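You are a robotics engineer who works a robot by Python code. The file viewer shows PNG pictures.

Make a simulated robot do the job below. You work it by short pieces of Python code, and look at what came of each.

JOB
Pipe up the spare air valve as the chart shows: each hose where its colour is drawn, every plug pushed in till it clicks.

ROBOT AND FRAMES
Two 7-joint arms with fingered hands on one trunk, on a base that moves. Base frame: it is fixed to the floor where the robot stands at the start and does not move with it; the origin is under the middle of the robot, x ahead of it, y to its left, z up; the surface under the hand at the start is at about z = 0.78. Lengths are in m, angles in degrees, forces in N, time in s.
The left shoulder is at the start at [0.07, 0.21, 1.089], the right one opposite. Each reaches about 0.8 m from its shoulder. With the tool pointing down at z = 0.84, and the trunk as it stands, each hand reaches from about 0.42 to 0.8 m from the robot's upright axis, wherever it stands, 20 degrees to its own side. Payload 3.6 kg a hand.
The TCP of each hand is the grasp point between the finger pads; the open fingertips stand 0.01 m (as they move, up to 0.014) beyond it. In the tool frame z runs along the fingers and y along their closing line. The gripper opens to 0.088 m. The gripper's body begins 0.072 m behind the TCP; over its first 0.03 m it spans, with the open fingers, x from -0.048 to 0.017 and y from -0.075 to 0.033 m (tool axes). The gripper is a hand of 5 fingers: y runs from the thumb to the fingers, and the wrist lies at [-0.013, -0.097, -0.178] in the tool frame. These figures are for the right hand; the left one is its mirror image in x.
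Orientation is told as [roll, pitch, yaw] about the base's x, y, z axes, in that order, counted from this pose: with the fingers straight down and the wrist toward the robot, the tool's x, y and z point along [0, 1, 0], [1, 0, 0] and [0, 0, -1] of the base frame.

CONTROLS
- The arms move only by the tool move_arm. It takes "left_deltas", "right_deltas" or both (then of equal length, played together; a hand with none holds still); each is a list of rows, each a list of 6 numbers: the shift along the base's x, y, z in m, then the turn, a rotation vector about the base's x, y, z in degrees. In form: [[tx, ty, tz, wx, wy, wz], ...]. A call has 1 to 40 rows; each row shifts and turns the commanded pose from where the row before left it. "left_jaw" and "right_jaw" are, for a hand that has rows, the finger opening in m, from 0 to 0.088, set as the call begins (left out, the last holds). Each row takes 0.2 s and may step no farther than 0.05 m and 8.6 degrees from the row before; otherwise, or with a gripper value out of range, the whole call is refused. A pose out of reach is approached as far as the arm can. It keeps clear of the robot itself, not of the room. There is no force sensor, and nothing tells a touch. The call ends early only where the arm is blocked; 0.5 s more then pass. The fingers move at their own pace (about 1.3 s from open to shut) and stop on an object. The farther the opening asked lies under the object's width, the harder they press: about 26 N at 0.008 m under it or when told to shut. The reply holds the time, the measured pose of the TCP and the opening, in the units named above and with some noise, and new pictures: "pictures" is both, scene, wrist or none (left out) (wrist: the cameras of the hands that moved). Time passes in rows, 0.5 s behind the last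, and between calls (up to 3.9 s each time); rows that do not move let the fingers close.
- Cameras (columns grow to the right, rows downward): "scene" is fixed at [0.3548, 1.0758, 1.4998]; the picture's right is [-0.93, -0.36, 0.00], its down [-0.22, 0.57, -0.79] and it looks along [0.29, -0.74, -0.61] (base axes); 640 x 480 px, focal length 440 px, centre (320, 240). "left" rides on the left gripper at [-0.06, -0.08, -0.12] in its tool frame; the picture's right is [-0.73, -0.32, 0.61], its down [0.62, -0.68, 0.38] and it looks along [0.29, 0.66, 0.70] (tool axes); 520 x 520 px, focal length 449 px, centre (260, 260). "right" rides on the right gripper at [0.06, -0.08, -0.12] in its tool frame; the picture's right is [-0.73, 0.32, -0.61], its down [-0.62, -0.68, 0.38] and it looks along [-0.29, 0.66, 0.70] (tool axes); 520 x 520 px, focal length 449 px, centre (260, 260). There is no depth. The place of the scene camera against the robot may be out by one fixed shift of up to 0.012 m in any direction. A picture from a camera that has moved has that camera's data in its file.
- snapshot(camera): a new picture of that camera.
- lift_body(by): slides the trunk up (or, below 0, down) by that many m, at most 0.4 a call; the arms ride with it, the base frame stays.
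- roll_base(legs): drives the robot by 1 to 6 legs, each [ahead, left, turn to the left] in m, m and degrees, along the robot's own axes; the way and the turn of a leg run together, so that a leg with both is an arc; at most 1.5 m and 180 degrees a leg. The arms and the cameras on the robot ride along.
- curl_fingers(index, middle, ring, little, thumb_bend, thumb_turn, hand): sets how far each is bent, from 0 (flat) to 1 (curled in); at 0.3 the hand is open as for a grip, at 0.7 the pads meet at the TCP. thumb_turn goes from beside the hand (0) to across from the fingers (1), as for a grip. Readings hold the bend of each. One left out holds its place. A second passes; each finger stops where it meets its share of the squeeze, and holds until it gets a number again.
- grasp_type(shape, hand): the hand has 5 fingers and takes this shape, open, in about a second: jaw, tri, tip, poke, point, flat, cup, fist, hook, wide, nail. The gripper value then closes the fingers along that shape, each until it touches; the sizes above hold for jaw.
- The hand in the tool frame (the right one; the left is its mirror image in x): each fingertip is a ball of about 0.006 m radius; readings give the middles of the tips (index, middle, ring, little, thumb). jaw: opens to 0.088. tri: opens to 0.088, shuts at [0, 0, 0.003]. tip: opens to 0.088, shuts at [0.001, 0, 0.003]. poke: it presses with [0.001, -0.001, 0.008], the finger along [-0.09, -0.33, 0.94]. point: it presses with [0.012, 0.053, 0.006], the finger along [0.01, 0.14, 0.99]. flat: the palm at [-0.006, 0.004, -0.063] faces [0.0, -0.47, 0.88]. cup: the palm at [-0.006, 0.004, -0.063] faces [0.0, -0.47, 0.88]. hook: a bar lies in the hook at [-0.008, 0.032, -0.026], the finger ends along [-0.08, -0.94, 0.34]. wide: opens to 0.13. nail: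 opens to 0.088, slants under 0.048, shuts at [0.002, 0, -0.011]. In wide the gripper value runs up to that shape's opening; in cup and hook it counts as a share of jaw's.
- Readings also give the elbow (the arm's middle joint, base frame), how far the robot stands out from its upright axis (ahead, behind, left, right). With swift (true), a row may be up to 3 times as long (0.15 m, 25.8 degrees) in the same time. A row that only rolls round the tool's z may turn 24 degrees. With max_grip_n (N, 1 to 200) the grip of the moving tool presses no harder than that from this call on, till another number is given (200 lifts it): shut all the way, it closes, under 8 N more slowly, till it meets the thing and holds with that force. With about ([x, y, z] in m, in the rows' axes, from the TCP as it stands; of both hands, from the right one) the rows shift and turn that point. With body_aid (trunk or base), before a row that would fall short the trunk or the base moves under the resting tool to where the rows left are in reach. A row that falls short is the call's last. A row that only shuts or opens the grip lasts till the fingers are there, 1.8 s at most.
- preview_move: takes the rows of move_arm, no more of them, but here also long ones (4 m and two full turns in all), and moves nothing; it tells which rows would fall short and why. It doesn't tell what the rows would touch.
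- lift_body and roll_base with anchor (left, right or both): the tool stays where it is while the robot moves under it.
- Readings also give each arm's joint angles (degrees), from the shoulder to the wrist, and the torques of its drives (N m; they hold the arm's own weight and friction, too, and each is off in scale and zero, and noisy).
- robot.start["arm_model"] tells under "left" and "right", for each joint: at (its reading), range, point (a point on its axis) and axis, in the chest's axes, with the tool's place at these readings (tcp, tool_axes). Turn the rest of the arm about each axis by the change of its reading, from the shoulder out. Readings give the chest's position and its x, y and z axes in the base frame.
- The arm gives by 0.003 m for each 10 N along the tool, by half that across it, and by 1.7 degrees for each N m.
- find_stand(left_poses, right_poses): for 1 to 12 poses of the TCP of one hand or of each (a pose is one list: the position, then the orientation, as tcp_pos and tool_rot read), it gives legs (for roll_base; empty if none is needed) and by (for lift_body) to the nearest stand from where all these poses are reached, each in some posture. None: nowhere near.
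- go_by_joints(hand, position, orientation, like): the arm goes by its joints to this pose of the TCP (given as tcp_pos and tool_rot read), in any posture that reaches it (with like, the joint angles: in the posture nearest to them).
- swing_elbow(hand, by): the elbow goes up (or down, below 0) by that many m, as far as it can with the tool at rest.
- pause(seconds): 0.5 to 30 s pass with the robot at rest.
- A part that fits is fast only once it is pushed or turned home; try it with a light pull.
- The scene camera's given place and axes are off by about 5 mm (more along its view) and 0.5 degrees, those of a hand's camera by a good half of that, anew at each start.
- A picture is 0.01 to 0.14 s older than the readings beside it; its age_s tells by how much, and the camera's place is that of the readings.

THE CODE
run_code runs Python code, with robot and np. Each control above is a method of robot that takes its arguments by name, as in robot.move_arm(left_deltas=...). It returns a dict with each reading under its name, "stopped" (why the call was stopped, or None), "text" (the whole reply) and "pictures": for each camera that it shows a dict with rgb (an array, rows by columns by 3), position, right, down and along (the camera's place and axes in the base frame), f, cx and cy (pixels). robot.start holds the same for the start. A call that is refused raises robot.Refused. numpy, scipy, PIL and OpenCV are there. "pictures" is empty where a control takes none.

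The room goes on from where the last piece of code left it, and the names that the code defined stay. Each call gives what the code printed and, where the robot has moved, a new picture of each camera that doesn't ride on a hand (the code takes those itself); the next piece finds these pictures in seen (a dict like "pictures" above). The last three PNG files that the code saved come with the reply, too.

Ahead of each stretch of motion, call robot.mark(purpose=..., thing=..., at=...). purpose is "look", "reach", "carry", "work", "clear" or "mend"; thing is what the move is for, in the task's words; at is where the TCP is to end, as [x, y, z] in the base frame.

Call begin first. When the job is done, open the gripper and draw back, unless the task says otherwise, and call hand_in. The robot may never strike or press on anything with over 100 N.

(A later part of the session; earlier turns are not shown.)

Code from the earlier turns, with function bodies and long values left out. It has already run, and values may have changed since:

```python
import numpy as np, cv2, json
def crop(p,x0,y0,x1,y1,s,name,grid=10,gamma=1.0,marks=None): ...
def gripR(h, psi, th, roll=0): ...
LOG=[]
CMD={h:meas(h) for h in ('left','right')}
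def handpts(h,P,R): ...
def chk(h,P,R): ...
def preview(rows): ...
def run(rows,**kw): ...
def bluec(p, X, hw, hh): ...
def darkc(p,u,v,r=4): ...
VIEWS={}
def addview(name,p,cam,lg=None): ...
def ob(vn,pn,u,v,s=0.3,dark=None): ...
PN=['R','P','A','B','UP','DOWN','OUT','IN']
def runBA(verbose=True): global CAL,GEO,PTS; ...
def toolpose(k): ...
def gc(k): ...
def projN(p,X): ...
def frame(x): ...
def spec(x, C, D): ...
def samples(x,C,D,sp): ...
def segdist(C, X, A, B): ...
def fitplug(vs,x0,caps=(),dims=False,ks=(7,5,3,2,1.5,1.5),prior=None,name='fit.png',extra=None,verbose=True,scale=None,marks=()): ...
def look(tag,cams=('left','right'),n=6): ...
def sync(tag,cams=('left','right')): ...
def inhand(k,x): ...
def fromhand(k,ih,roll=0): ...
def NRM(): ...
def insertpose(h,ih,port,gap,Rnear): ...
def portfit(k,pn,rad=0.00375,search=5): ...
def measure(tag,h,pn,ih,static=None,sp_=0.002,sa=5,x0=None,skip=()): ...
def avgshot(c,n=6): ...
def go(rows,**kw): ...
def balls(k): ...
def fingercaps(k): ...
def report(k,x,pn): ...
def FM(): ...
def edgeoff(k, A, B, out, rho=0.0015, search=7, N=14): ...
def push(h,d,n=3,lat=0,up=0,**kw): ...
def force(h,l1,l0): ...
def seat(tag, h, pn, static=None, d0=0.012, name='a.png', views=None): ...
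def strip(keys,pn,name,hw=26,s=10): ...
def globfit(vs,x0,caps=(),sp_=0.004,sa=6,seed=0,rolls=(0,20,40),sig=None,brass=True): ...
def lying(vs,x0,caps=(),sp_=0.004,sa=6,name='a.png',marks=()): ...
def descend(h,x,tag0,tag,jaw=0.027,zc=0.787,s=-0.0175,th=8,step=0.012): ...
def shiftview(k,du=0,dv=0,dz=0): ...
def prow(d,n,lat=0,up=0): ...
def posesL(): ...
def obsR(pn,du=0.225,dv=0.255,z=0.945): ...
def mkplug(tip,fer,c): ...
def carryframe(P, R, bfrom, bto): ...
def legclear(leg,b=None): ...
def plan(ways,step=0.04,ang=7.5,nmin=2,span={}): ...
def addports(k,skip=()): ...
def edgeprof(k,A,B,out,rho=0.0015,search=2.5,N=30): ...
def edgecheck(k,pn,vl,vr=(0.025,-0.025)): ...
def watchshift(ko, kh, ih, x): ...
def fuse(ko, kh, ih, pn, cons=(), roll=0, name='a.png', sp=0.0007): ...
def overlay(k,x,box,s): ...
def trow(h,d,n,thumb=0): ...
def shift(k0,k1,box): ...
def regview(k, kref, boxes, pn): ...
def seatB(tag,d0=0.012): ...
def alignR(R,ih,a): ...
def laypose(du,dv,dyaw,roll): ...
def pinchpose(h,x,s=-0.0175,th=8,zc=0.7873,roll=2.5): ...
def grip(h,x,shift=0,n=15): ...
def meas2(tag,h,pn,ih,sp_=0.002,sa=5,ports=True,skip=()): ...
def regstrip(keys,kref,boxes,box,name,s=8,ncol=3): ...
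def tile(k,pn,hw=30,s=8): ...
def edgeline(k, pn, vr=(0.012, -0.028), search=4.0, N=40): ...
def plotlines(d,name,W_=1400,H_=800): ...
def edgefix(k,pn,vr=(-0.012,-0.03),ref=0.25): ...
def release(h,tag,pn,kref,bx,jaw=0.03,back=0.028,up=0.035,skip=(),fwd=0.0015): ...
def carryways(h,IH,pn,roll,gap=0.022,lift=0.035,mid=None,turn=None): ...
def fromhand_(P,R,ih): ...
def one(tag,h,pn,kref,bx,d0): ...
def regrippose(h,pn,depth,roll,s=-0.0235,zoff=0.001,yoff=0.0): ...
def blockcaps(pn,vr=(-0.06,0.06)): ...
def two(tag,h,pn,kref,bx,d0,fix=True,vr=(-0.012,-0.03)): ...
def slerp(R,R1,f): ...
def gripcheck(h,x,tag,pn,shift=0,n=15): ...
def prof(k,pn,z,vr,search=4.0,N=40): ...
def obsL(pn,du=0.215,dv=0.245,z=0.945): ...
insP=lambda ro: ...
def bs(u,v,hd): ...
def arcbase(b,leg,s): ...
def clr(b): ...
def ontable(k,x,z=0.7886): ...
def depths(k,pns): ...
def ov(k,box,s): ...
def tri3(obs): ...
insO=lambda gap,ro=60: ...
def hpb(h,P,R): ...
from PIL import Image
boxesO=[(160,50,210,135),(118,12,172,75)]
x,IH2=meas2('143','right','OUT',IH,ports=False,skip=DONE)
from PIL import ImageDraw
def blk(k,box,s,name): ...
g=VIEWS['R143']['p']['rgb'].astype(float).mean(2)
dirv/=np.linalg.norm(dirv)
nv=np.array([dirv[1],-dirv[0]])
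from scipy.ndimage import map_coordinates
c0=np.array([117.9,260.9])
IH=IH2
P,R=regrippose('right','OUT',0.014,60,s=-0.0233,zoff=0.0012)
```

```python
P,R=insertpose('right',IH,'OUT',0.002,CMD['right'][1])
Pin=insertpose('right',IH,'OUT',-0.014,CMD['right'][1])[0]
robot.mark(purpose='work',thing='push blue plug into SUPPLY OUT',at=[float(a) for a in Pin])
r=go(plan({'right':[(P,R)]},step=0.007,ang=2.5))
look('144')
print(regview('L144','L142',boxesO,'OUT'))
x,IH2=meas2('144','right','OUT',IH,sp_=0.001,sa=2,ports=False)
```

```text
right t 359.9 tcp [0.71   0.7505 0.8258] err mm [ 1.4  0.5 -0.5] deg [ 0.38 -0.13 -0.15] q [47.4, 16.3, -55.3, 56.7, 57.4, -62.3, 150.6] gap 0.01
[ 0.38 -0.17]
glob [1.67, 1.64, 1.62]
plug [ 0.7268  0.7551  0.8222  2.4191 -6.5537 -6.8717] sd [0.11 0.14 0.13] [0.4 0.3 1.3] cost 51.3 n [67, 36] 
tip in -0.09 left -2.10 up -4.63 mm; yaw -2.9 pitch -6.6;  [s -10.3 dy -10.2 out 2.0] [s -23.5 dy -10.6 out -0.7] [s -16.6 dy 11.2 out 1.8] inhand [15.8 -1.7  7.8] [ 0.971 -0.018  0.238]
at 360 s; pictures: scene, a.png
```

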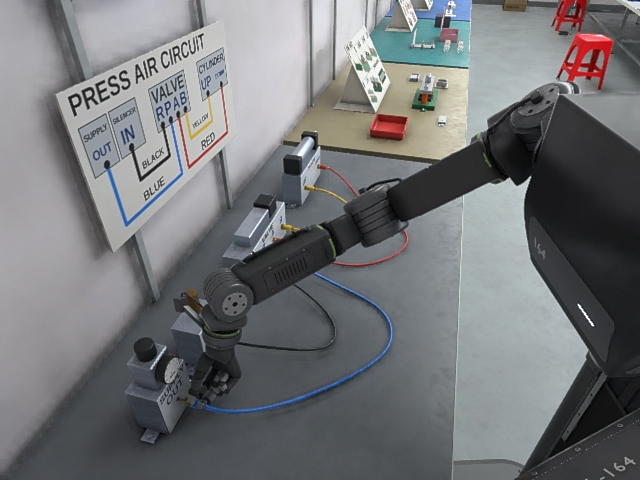

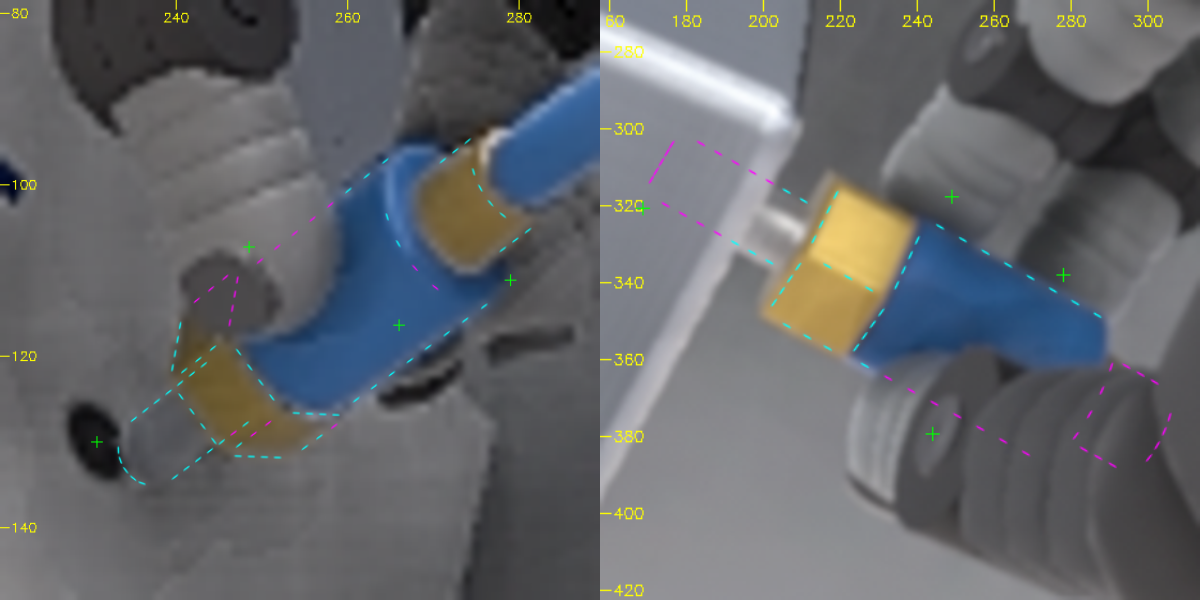

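```python
IH=IH2
sync('144')
P,R=insertpose('right',IH,'OUT',0.0022,CMD['right'][1])
P0,R0=CMD['right']
print(FM().T@(P-P0)*1000)
r=go(plan({'right':[(P0-NRM()*0.0018+(P-P0)*0.15,slerp(R0,R,0.1)),(P,R)]},step=0.003,ang=2.5))
look('145')
print(regview('L145','L142',boxesO,'OUT'))
x,IH2=meas2('145','right','OUT',IH,sp_=0.001,sa=3,ports=False)
```

```text
[-2.228   0.5157  1.0588]
right t 361.1 tcp [0.7065 0.7502 0.8256] err mm [-1.2 -0.5 -0.4] deg [-0.17  0.19  0.03] q [45.5, 18.4, -56.8, 62.3, 52.4, -58.8, 151.3] gap 0.0086
[ 0.52 -0.32]
glob [2.1, 2.02, 2.0]
plug [ 0.7238  0.7567  0.8252  7.2096  1.4786 -6.4052] sd [0.07 0.09 0.09] [0.3 0.3 1.1] cost 40.3 n [71, 50] 
tip in -2.86 left 0.91 up 0.27 mm; yaw 1.9 pitch 1.5;  [s -11.3 dy -11.0 out 1.6] [s -23.0 dy -10.7 out -0.7] [s -17.8 dy 9.8 out 1.0] inhand [16.3 -2.9  7.8] [ 0.967 -0.06   0.249]
at 361 s; pictures: scene, a.png
```

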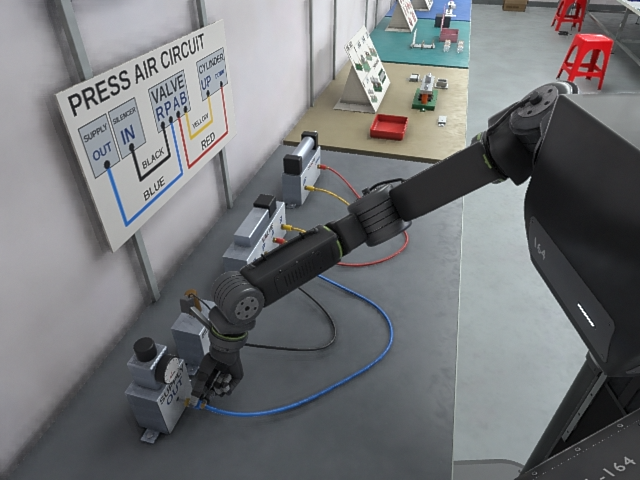

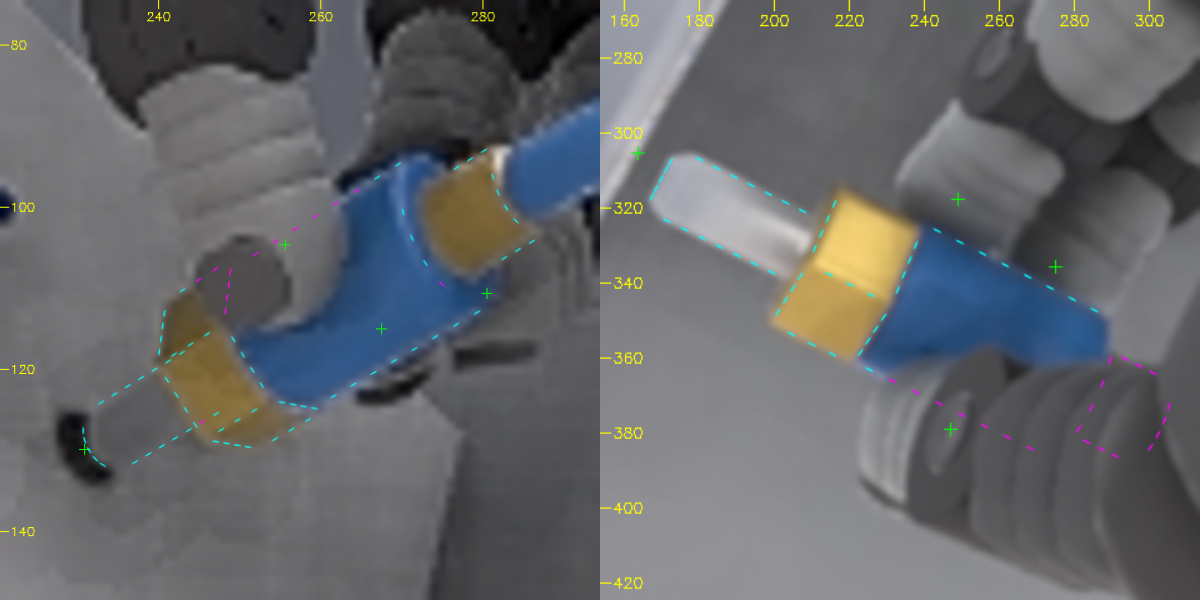

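```python
IH=IH2
look('146')
print(regview('L146','L142',boxesO,'OUT'))
x,IH2=meas2('146','right','OUT',IH,sp_=0.001,sa=2,ports=False)
print(FM().T@(toolpose('R146')[0]-CMD['right'][0])*1000)
```

```text
[ 0.52 -0.32]
glob [2.11, 2.02, 2.01]
plug [ 0.7238  0.7567  0.8252  7.2012  1.4837 -6.4279] sd [0.07 0.09 0.09] [0.3 0.3 1.1] cost 40.6 n [71, 50] 
tip in -2.86 left 0.90 up 0.28 mm; yaw 1.9 pitch 1.5;  [s -11.3 dy -11.0 out 1.6] [s -23.0 dy -10.8 out -0.7] [s -17.8 dy 9.8 out 1.0] inhand [16.3 -2.9  7.8] [ 0.967 -0.06   0.249]
[-1.109  -0.0963 -1.1046]
at 361 s; pictures: a.png
```

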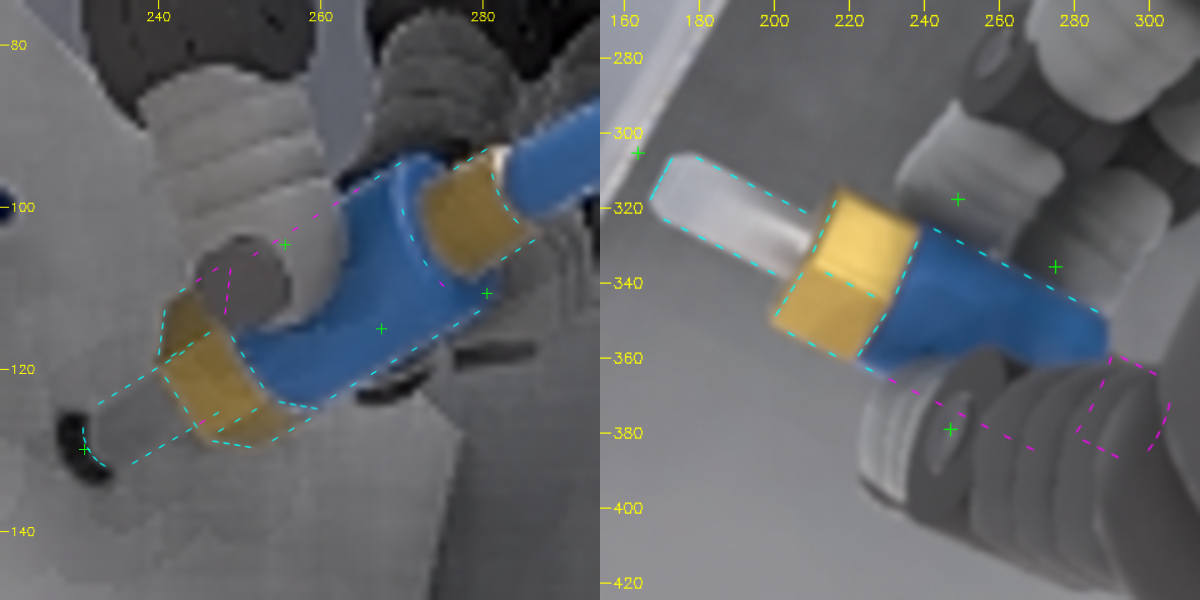

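```python
IH=IH2
F0=LOG[-1]
r=go({'right':prow(0.0012,1,-0.0008,-0.0002)+prow(0.008,3)})
res=one('147','right','OUT','L142',boxesO,0.004)
```

```text
right t 362.5 tcp [0.7151 0.7503 0.8254] err mm [-1.8 -0.5 -0.4] deg [-0.37  0.23  0.22] q [46.5, 17.4, -56.3, 58.9, 53.5, -58.4, 148.7] gap 0.0083
shift [0.44  0.325]
glob [0.93, 0.92, 0.91]
plug [ 0.7309  0.7564  0.8248  8.1906  2.594  -6.4868] sd [0.37 0.26 0.17] [0.7 0.4 2. ] cost 19.5 n [71] 
tip in 4.12 left 0.23 up 0.19 mm; yaw 2.9 pitch 2.6;  [s -9.1 dy -9.4 out 1.6] [s -24.4 dy -9.6 out -0.9] [s -17.4 dy 10.6 out 2.0] inhand [15.3 -2.6  7.9] [ 0.964 -0.084  0.252]
F [ 5.5  2.3 -1.4] tcp [-26.1  -5.1   0.1]
at 363 s; pictures: scene, a.png
```

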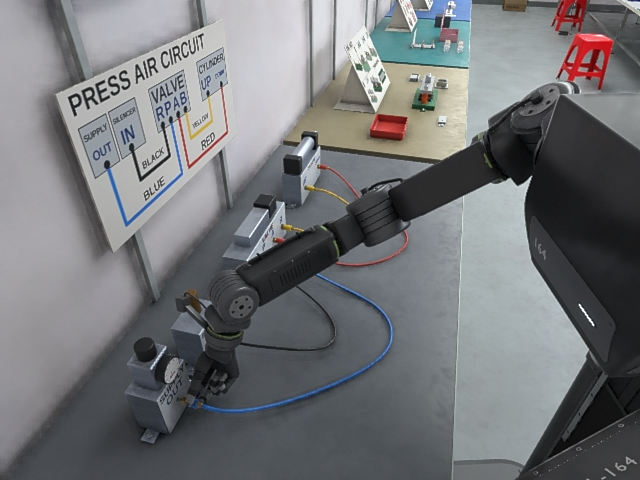

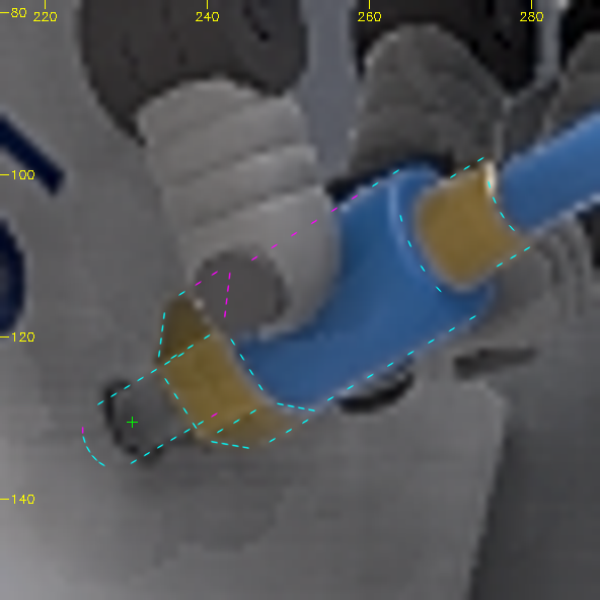

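```python
r=go({'right':trow('right',0.009,4,thumb=0.0012)})
res=one('148','right','OUT','L142',boxesO,0.009)
Image.fromarray(np.hstack([np.clip(VIEWS[k]['p']['rgb'],0,255).astype('uint8') for k in ('L148','R148')])).resize((1560,780),Image.BICUBIC).save('b.png')
```

```text
right t 363.6 tcp [0.721  0.7489 0.824 ] err mm [-4.9 -3.3 -2.8] deg [-0.48  0.42  0.37] q [47.3, 16.4, -56.0, 56.0, 54.5, -58.2, 146.8] gap 0.0075
shift [0.41  1.705]
glob [0.9, 0.88, 0.88]
plug [ 0.7339  0.7571  0.8254  5.8062  1.2776 -6.9234] sd [0.42 0.3  0.21] [0.7 0.5 2.1] cost 19.1 n [65] 
tip in 7.20 left 0.01 up 0.48 mm; yaw 0.5 pitch 1.3;  [s -6.1 dy -11.4 out 2.1] [s -20.1 dy -12.5 out 0.9] [s -16.4 dy 8.3 out 1.7] inhand [12.6 -4.1  7.5] [ 0.973 -0.046  0.225]
F [14.3  3.   0.4] tcp [-20.4  -7.1  -1.3]
at 364 s; pictures: scene, a.png, b.png
```

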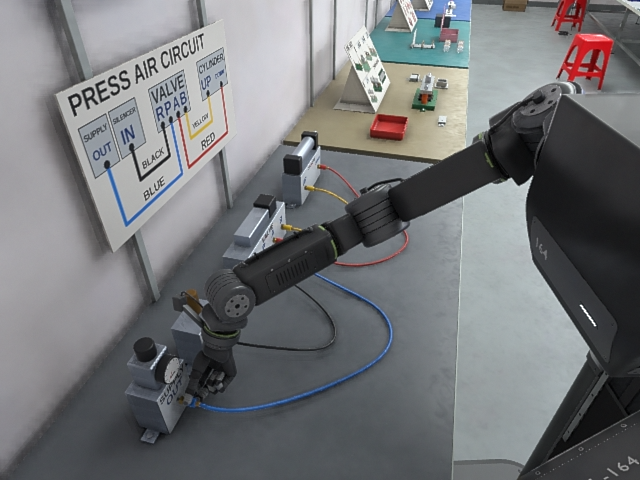

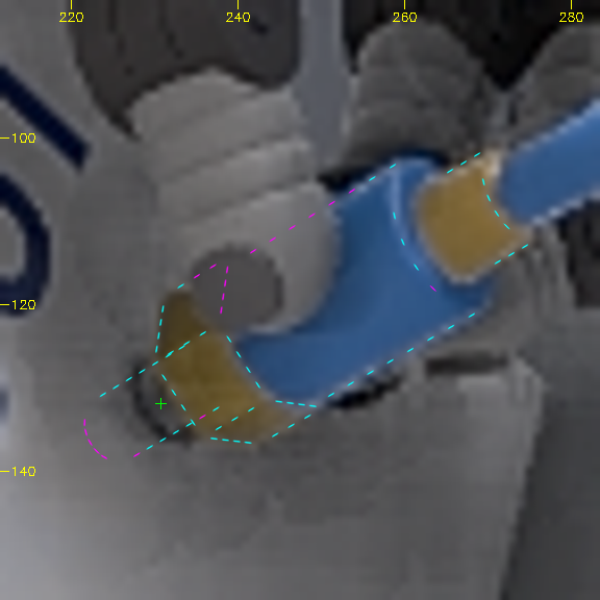

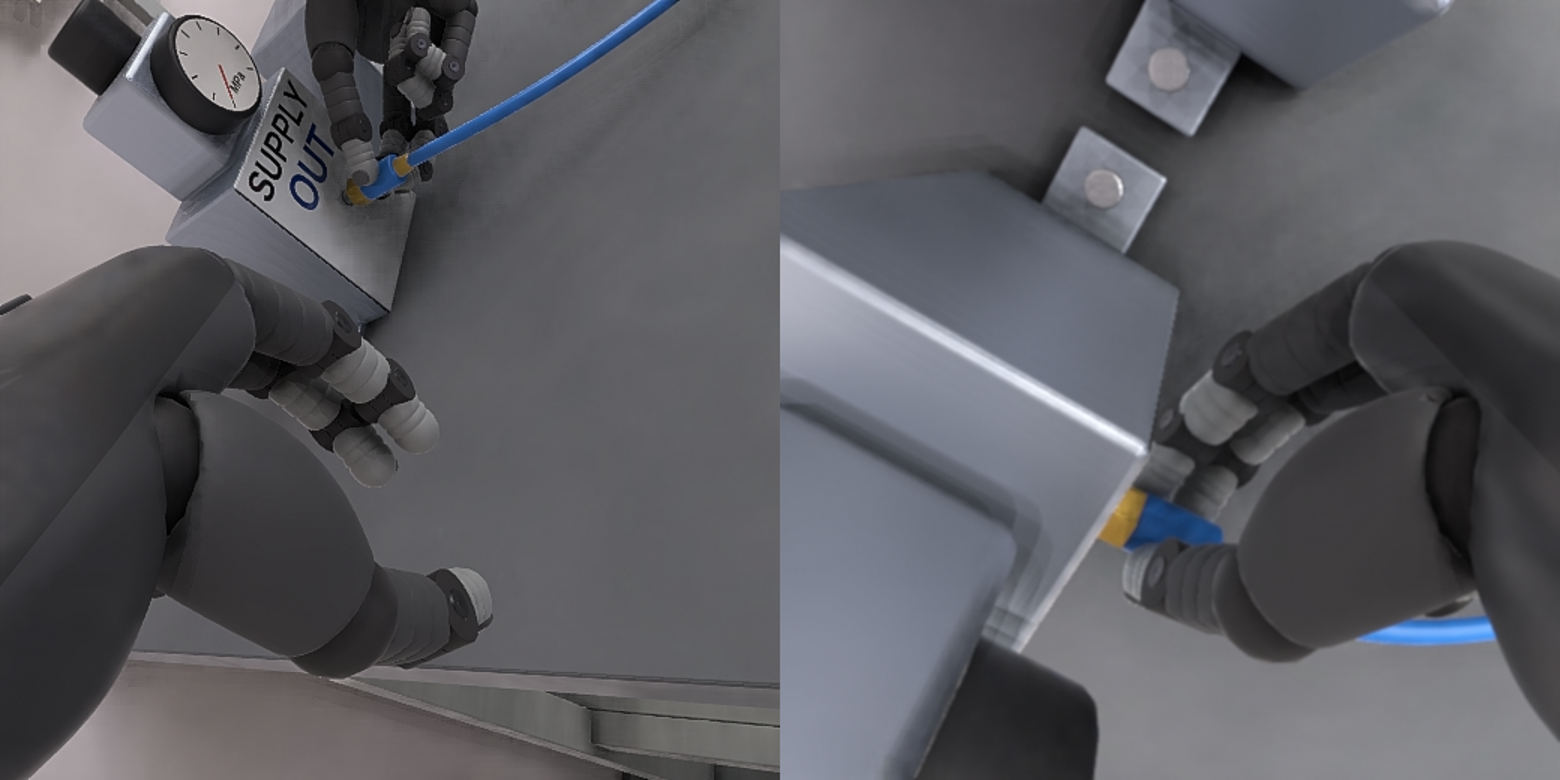

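```python
r=go({'right':trow('right',0.0045,3,thumb=0.0008)})
res=one('149','right','OUT','L142',boxesO,0.009)
crop(VIEWS['R149']['p'],200,220,340,400,6,'b.png',grid=20)
```

```text
right t 364.5 tcp [0.7234 0.7513 0.8243] err mm [-6.9 -1.7 -3.2] deg [-0.48  0.52  0.24] q [47.9, 15.6, -55.8, 54.3, 54.9, -58.1, 145.7] gap 0.0073
shift [0.215 2.34 ]
glob [0.84, 0.84, 0.82]
plug [ 0.7359  0.7574  0.8252  5.5818  1.2831 -2.9141] sd [0.4  0.25 0.19] [0.9 0.5 2.9] cost 26.2 n [62] 
tip in 9.20 left 0.07 up 0.23 mm; yaw 0.2 pitch 1.3;  [s -5.9 dy -12.3 out 2.1] [s -18.7 dy -12.0 out 0.5] [s -15.0 dy 8.8 out 1.3] inhand [11.5 -3.6  6.7] [ 0.974 -0.046  0.221]
F [18.2  4.3 -0.4] tcp [-17.8  -4.9  -1. ]
at 364 s; pictures: scene, a.png, b.png
```

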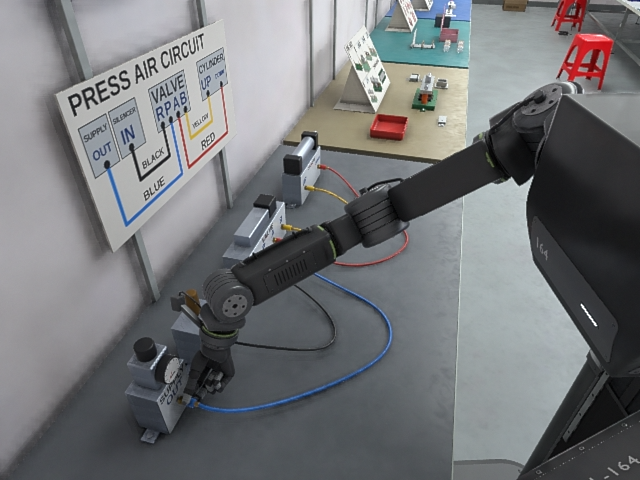

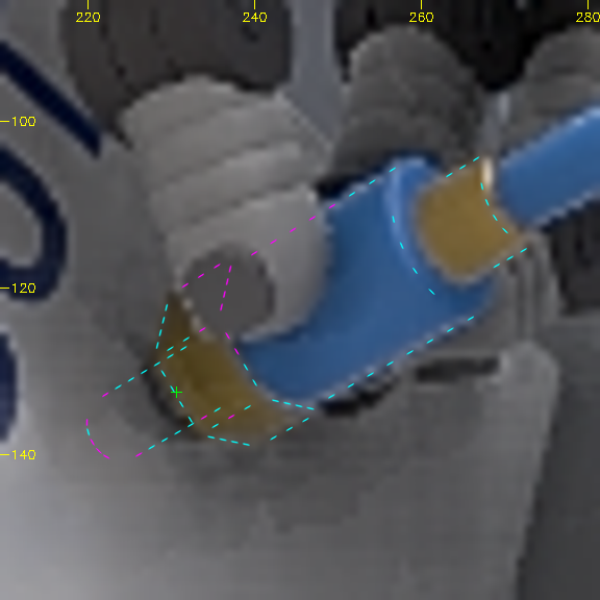

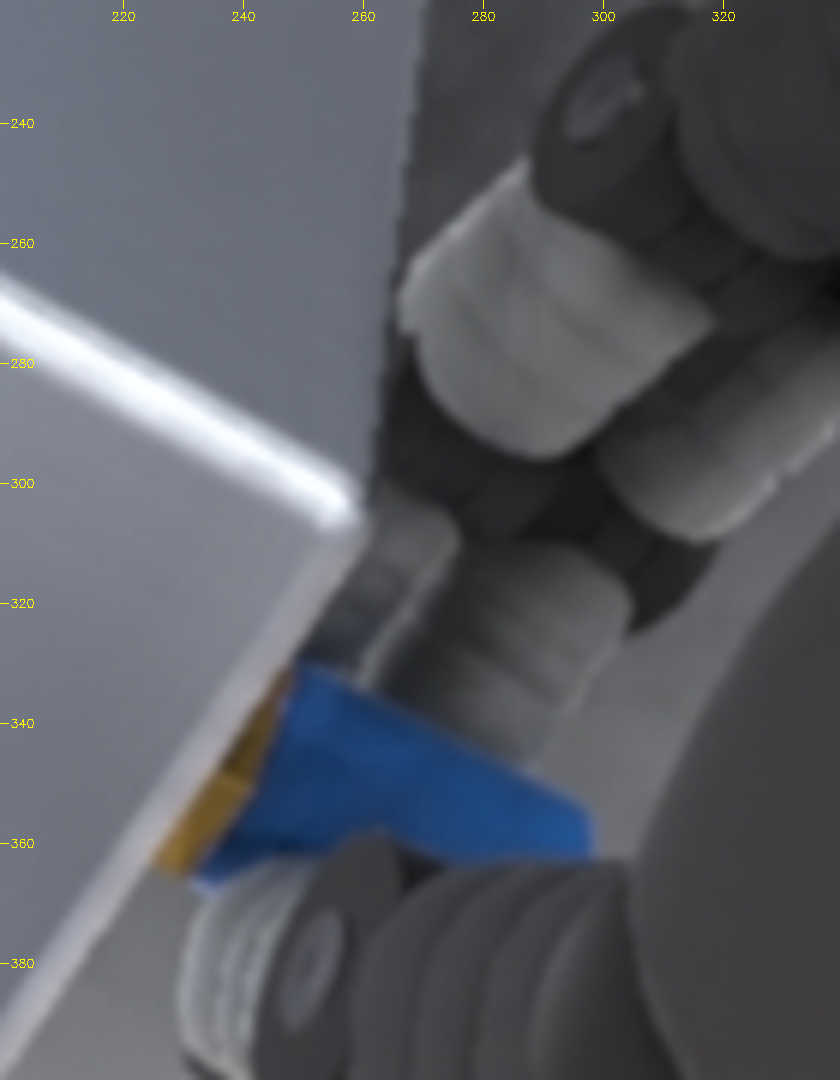

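```python
r=go({'right':trow('right',-0.0075,3,thumb=-0.0012)})
res=one('150','right','OUT','L142',boxesO,0.009)
Pg,Rg=regrippose('right','OUT',0.0092,60,s=-0.0233,zoff=0.0012)
Rg2=gripR('right',5.338,11,60)
print(FM().T@Rg,FM().T@Rg2, FM().T@CMD['right'][1])
print(FM().T@(Pg-PTS['OUT'])*1000, FM().T@(CMD['right'][0]-PTS['OUT'])*1000)
```

```text
right t 365.4 tcp [0.7204 0.751  0.8252] err mm [-2.5 -0.7 -1.2] deg [-0.37  0.18  0.23] q [47.1, 16.6, -55.8, 57.0, 53.8, -58.3, 147.5] gap 0.008
shift [ 0.62  -0.295]
glob [0.86, 0.85, 0.85]
plug [ 0.7362  0.7581  0.8252  8.139   0.0246 -8.2616] sd [0.69 0.61 0.32] [0.7 0.6 2.9] cost 20.7 n [60] 
tip in 9.58 left 1.37 up -0.04 mm; yaw 2.8 pitch 0.0;  [s -9.8 dy -11.8 out 2.8] [s -22.5 dy -11.5 out 0.5] [s -16.0 dy 9.1 out 2.5] inhand [14.9 -3.2  8.7] [ 0.961 -0.044  0.274]
F [ 5.1  1.1 -1.3] tcp [-20.8  -4.9  -0.1]
[[ 0.9903 -0.      0.1392]
 [-0.1205 -0.5     0.8576]
 [ 0.0696 -0.866  -0.4951]] [[ 0.9816 -0.      0.1908]
 [-0.1652 -0.5     0.8501]
 [ 0.0954 -0.866  -0.4908]] [[ 0.9712 -0.0183  0.2376]
 [-0.2155 -0.4927  0.8431]
 [ 0.1017 -0.87   -0.4825]]
[-28.267   -1.0291   0.5942] [-18.2544  -4.4285   1.1881]
at 365 s; pictures: scene, a.png
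```

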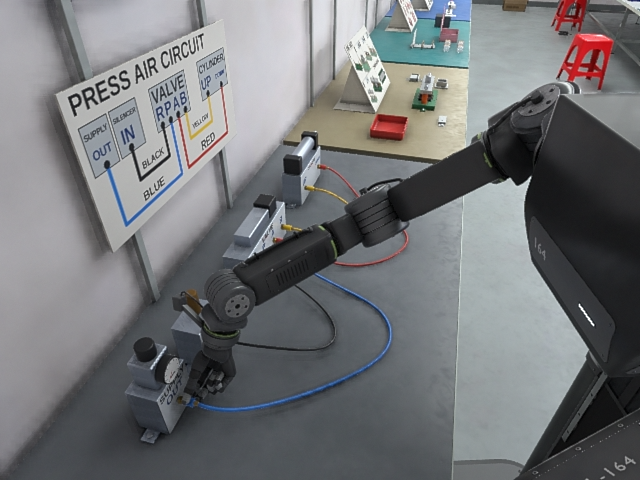

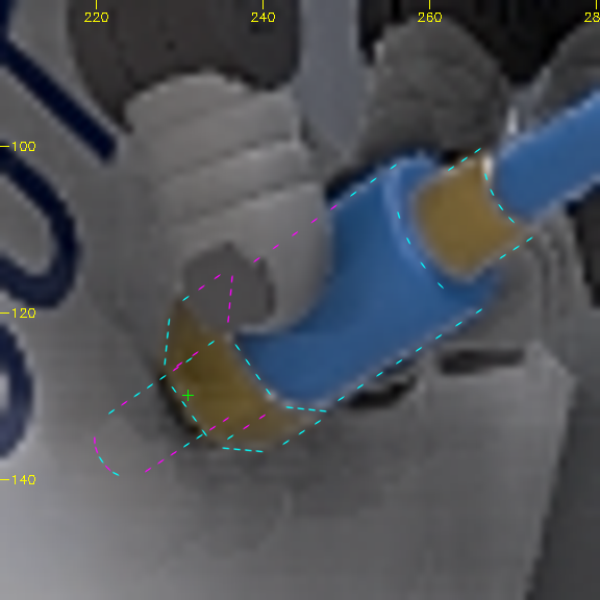

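```python
rows=plan({'right':[(Pg,Rg2)]},step=0.004,ang=2.5)
rows['right']=[[0.0]*6]+list(rows['right'])
r=go(rows,right_jaw=0.02)
F0=LOG[-1]
res=two('151','right','OUT','L142',boxesO,0.009,fix=False)
```

```text
right t 367.6 tcp [0.7126 0.7534 0.8255] err mm [ 0.  -0.8 -0.4] deg [-0.02  0.25 -0.1 ] q [46.8, 16.9, -55.9, 58.0, 54.9, -59.2, 145.1] gap 0.0203
shift [ 0.37 -0.21] edge None
glob [1.94, 1.87, 1.81]
tip in 9.35 left 0.99 up -0.24 mm; yaw 0.9 pitch -0.8;  [s -17.5 dy -16.8 out 0.8] [s -30.7 dy -17.8 out -2.3] [s -24.3 dy 16.0 out -1.1] inhand [23.6 -1.7  6.9] [0.978 0.    0.21 ]
F [0. 0. 0.] tcp [-28.3  -1.8   0.2]
at 368 s; pictures: scene, a.png
```

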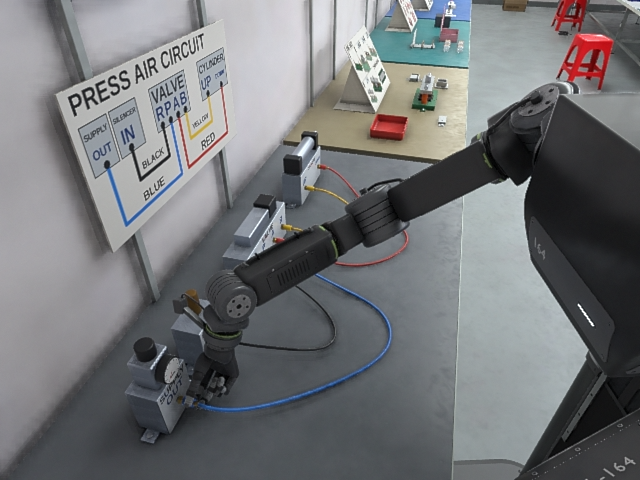

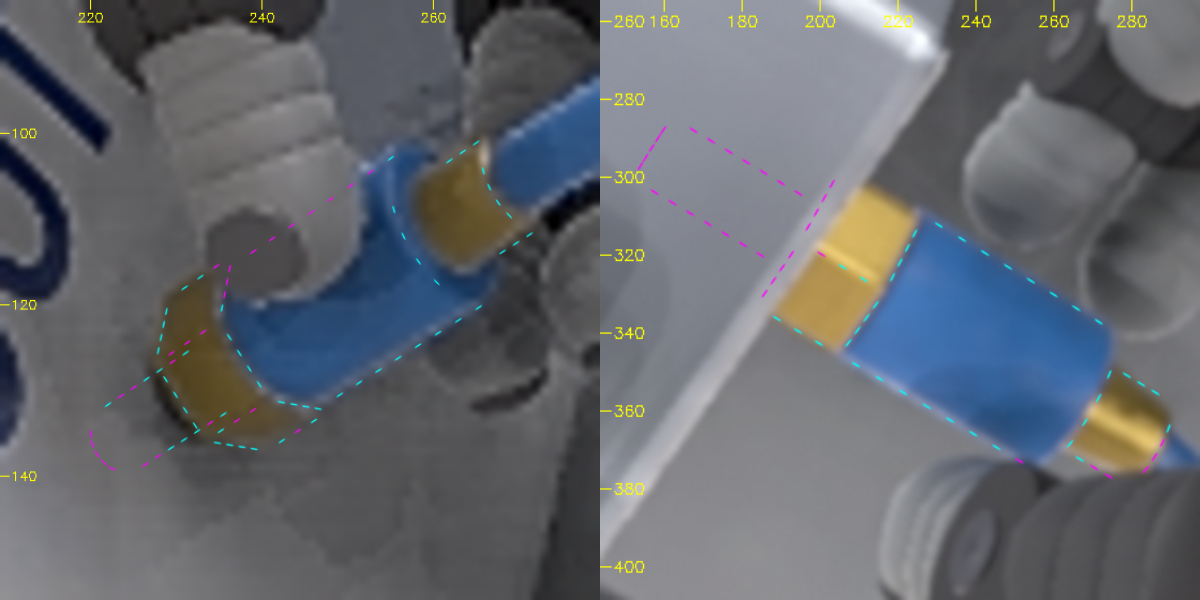

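```python
r=go({'right':[[0.0]*6]},right_jaw=0.0,max_grip_n=26)
r=go({'right':trow('right',0.012,4,thumb=0.003)})
res=two('152','right','OUT','L142',boxesO,0.012,fix=False)
```

```text
right t 368.9 tcp [0.7116 0.7532 0.825 ] err mm [-1.  -1.  -0.9] deg [-0.02  0.25 -0.2 ] q [46.8, 16.8, -56.0, 57.8, 54.9, -59.2, 145.1] gap 0.0071
right t 370.1 tcp [0.7186 0.7565 0.8249] err mm [-5.8 -0.3 -3.6] deg [-0.26  0.78  0.05] q [48.3, 14.8, -55.4, 53.2, 56.2, -59.1, 142.3] gap 0.0043
shift [-0.015  1.325] edge None
glob [1.49, 1.4, 1.38]
tip in 14.48 left -1.80 up -0.35 mm; yaw -0.9 pitch 1.9;  [s -13.7 dy -9.1 out -3.9] [s -32.4 dy -6.0 out -5.3] [s -24.3 dy 8.9 out -3.1] inhand [23.2  0.1  2.5] [ 0.988 -0.034  0.153]
F [19.6  3.   1.5] tcp [-22.1   0.7  -0.4]
at 370 s; pictures: scene, a.png
```

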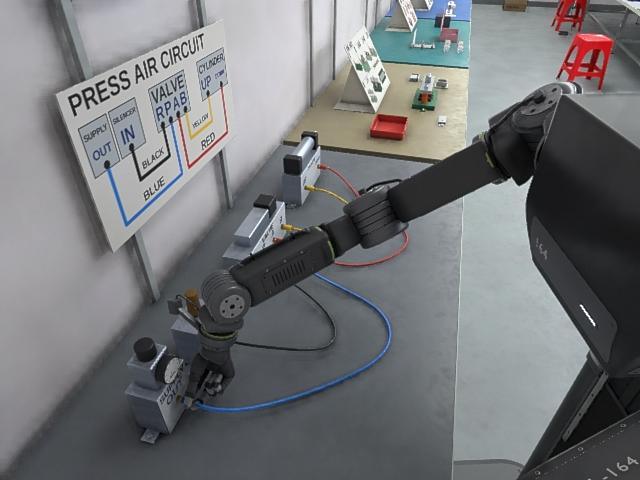

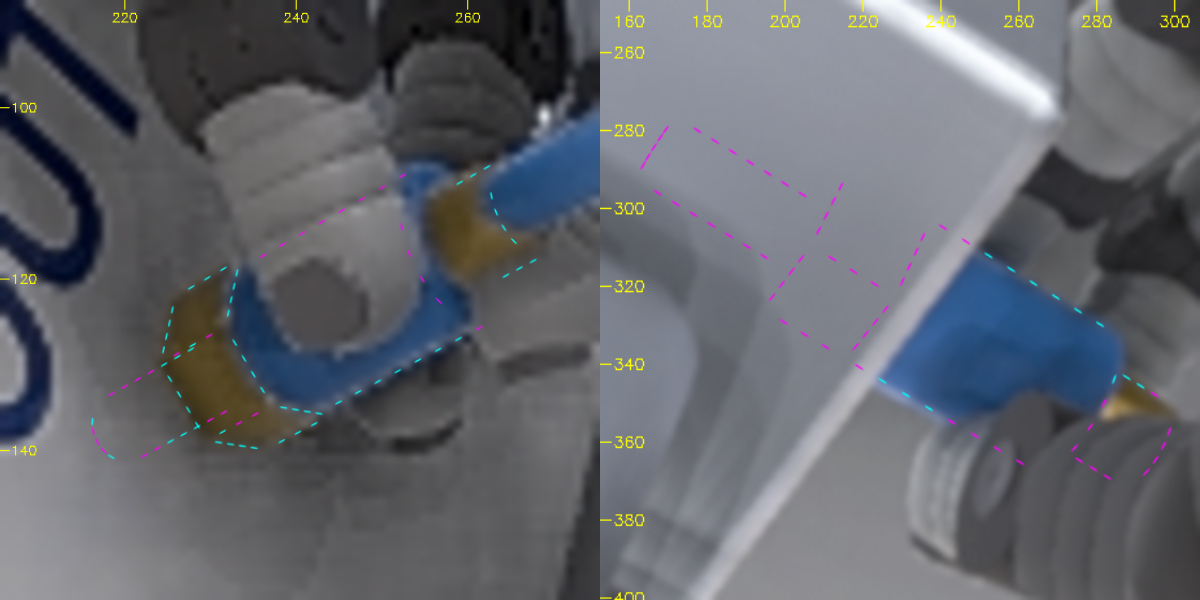

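```python
r=go({'right':trow('right',0.0062,3,thumb=0.0003)})
res=two('153','right','OUT','L142',boxesO,0.014,fix=False)
regstrip(['L151','L152','L153'],'L142',boxesO,(210,95,275,150),'b.png',s=8,ncol=3)
```

```text
right t 371.1 tcp [0.719  0.7566 0.8249] err mm [-11.6  -0.9  -3.8] deg [-0.38  0.93  0.1 ] q [48.9, 13.9, -55.1, 50.7, 57.0, -59.0, 140.7] gap 0.0044
shift [0.175 3.875] edge None
glob [1.54, 1.53, 1.51]
tip in 13.66 left -0.25 up 0.78 mm; yaw 0.2 pitch 1.4;  [s -13.5 dy -9.6 out -3.8] [s -29.9 dy -6.5 out -5.1] [s -23.7 dy 8.6 out -2.5] inhand [21.   0.1  2.6] [ 0.984 -0.037  0.172]
F [32.8  2.4  2.1] tcp [-21.7   0.8  -0.4]
at 371 s; pictures: scene, a.png, b.png
```

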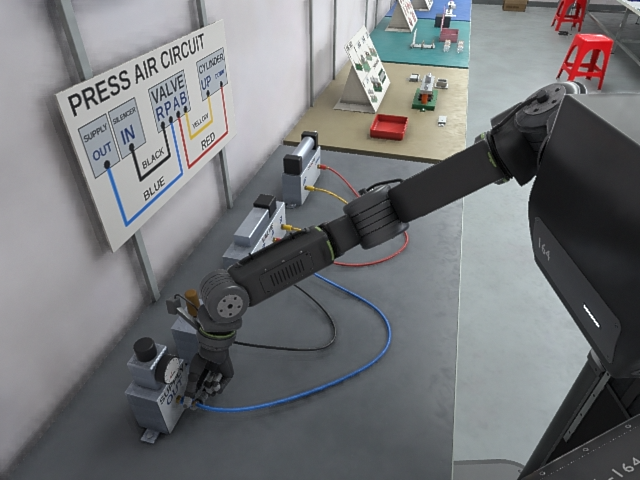

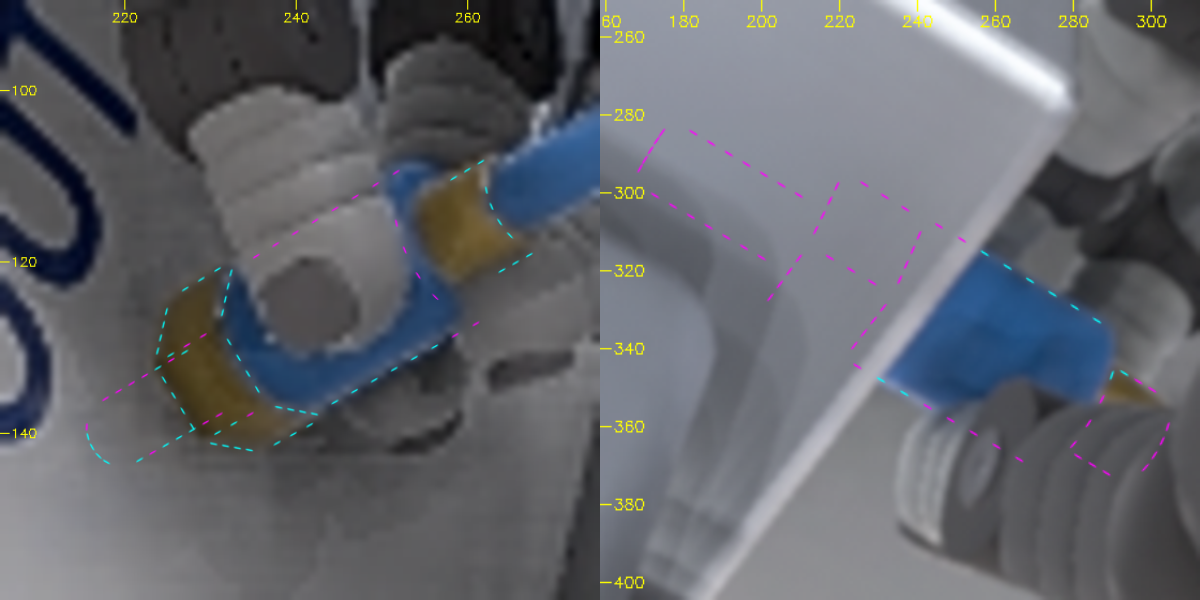

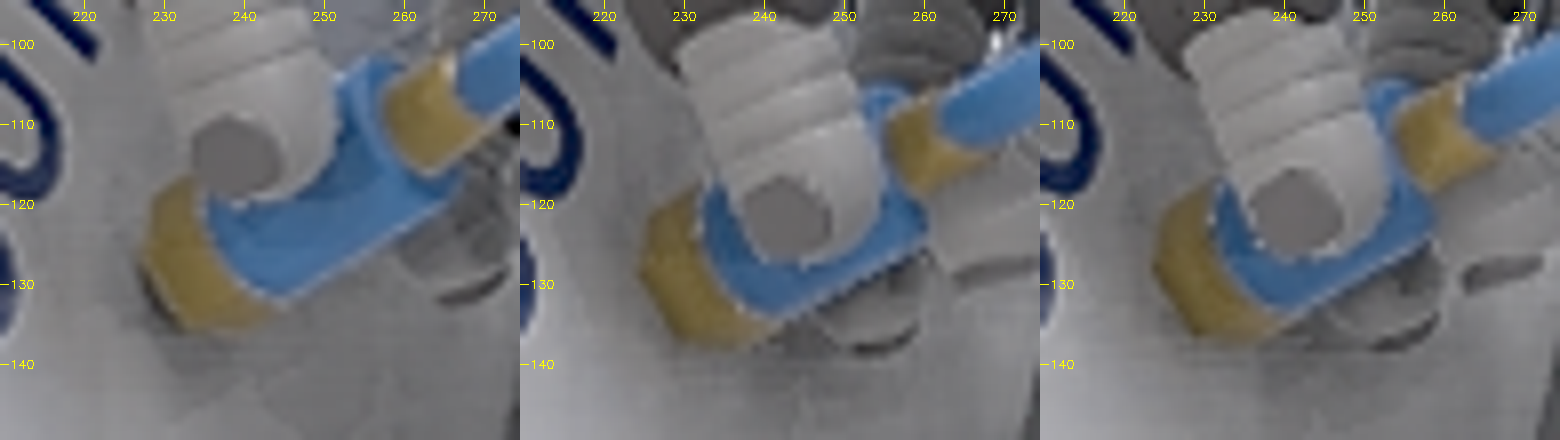

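```python
r=go({'right':trow('right',-0.0165,5,thumb=-0.0028)})
res=two('154','right','OUT','L142',boxesO,0.014,fix=False)
regstrip(['L152','L153','L154'],'L142',boxesO,(210,95,275,150),'b.png',s=8,ncol=3)
```

```text
right t 372.3 tcp [0.7167 0.7567 0.8246] err mm [ 2.4  2.1 -1.7] deg [-0.12  0.24 -0.11] q [47.2, 16.0, -55.3, 56.5, 54.8, -59.2, 144.4] gap 0.0039
shift [ 0.92  -2.225] edge None
glob [1.52, 1.5, 1.47]
tip in 13.98 left -0.66 up -0.41 mm; yaw 0.3 pitch 0.5;  [s -16.1 dy -9.3 out -3.2] [s -31.1 dy -4.6 out -4.4] [s -25.2 dy 9.0 out -3.0] inhand [24.4  0.6  3.5] [ 0.981 -0.016  0.192]
F [-3.8 -3.5 -0.1] tcp [-23.9   1.1  -0.7]
at 372 s; pictures: scene, a.png, b.png
```

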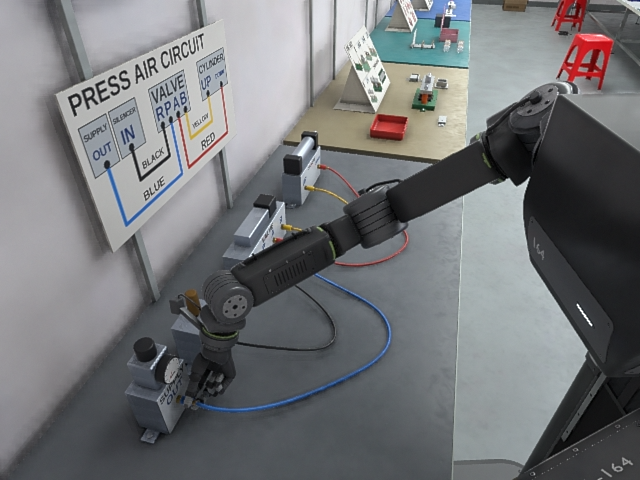

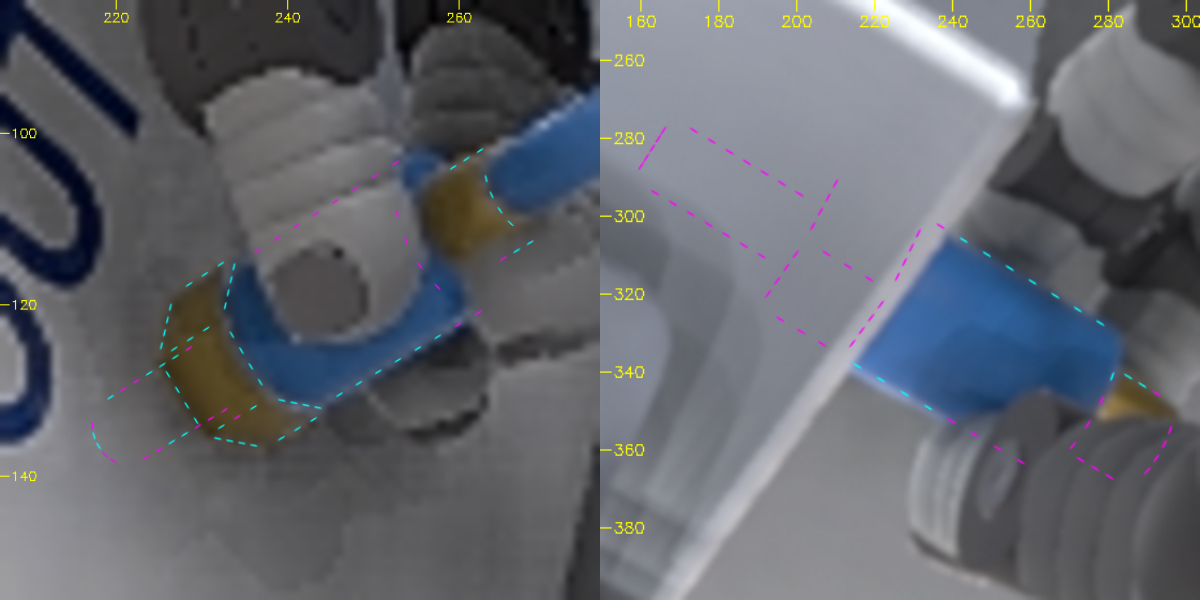

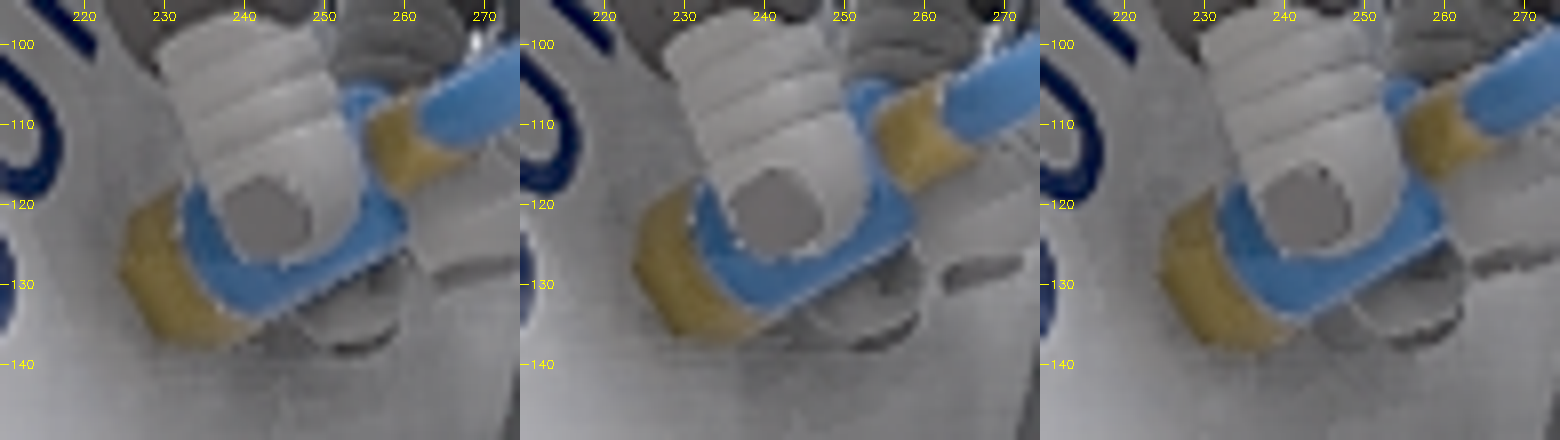

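```python
import dis,io,contextlib
s=io.StringIO()
with contextlib.redirect_stdout(s): dis.dis(release)
print(' '.join([l.split('(')[-1].rstrip(')') if '(' in l else l.split()[-1] for l in s.getvalue().splitlines() if l.strip()])[:3000])
s=io.StringIO()
with contextlib.redirect_stdout(s): dis.dis(depths)
print(' '.join([l.split('(')[-1].rstrip(')') if '(' in l else l.split()[-1] for l in s.getvalue().splitlines() if l.strip()])[:3500])
```

```text
0 h 'right' == to L1 'left' to L2 'right' o, h 0 BINARY_SUBSCR upper + NULL|self 0 tag + o 0 BINARY_SUBSCR upper + NULL|self 0 tag + ko, kh CMD h BINARY_SUBSCR 2 P, R P, R None None 2 2 2 BINARY_SUBSCR up * - back NRM + NULL 0 * - T robot mark + NULL|self 'clear' 'plug in port ' pn + T GET_ITER v 2 0 2 GET_ITER to L5 v float + NULL v 1 2 to L4 END_FOR POP_TOP 2 v 'purpose', 'thing', 'at' 3 POP_TOP plan + NULL h, P R None None 2 2 2 BINARY_SUBSCR 0.016 * - 0.006 NRM + NULL 0 * - R 2 T, R 2 2 1 0.018 'step', 2 rows 0 1 6 * 0 1 6 * 2 rows h BINARY_SUBSCR + rows h STORE_SUBSCR run + NULL rows 1 0 h '_jaw' + jaw 1 1 1 r look + NULL tag 1 POP_TOP regview + NULL ko, kref bx, pn 4 POP_TOP addports + NULL kh, skip 'skip', 2 POP_TOP runBA + NULL False 1 POP_TOP globfit + NULL ko, kh 2 np r_ PTS pn BINARY_SUBSCR GEO 1 BINARY_SUBSCR 0 0 4 BINARY_SUBSCR fingercaps + NULL kh 1 0.001 3 'caps', 'sp_', 'sa' 5 g fitplug + NULL ko, kh 2 g fingercaps + NULL kh 1 'a.png' 2.5, 2, 1.5 PTS pn BINARY_SUBSCR 1 'caps', 'name', 'ks', 'marks' 6 xs report + NULL kh xs pn 3 POP_TOP print + NULL 'cam' FM + NULL 0 T gc + NULL kh 1 'position' BINARY_SUBSCR PTS pn BINARY_SUBSCR - @ 1000.0 * round + NULL|self 0 1 2 POP_TOP None 2 POP_TOP 2 v 0 ExceptionTable: [6]
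0 pns GET_ITER to L2 pn fingercaps + NULL k 1 caps np r_ PTS pn BINARY_SUBSCR GEO 1 BINARY_SUBSCR 0 0 4 BINARY_SUBSCR x0 globfit + NULL k 1 x0, caps 0 0.001, 0.001, 0.0002, 3, 1 1 'caps', 'sig' 4 g PTS pn BINARY_SUBSCR 2 BINARY_SUBSCR g 2 STORE_SUBSCR fitplug + NULL k 1 g, caps None 2, 1.5 0 0.02, 0.02, 0.0001, 20, 1, 60 1 False 'caps', 'name', 'ks', 'prior', 'verbose' 7 xs print + NULL k, pn FM + NULL 0 T xs None 3 BINARY_SLICE PTS pn BINARY_SUBSCR - @ 1000.0 * round + NULL|self 2 1 xs 3 None BINARY_SLICE round + NULL|self 1 1 4 POP_TOP to L1 END_FOR POP_TOP None
at 372 s; pictures: none, as the robot has not moved
```

```python
r=go({'right':prow(0.0022,2,0.0015,-0.0005)})
release('right','155','OUT','L142',boxesO,skip=PN,back=0.024,jaw=0.024)
Image.fromarray(np.hstack([np.clip(VIEWS[k]['p']['rgb'],0,255).astype('uint8') for k in ('L155','R155')])).resize((1560,780),Image.BICUBIC).save('b.png')
```

```text
right t 373.0 tcp [0.7166 0.7569 0.8243] err mm [ 0.3  0.6 -1.5] deg [ 0.08  0.21 -0.09] q [47.2, 15.8, -55.3, 56.0, 54.8, -59.0, 144.1] gap 0.0038
right t 375.3 tcp [0.687  0.7242 0.8423] err mm [-1.5  0.4 -0.7] deg [0.08 0.21 0.01] q [43.2, 25.8, -57.0, 74.6, 54.0, -62.5, 152.9] gap 0.0257
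glob [1.93, 1.88, 1.88]
plug [ 0.7402  0.7577  0.8252  7.8099  1.7732 -8.3205] sd [0.05 0.11 0.11] [0.3 0.3 1.5] cost 37.0 n [71, 59] 
tip in 13.52 left 0.54 up 0.37 mm; yaw 2.5 pitch 1.8;  [s -50.6 dy -15.4 out 29.9] [s -64.3 dy -15.2 out 26.9] [s -55.2 dy 21.6 out 29.3] inhand [48.6 -0.1 43.3] [ 0.976 -0.051  0.211]
cam [-18. -98. 148.]
at 375 s; pictures: scene, a.png, b.png
```

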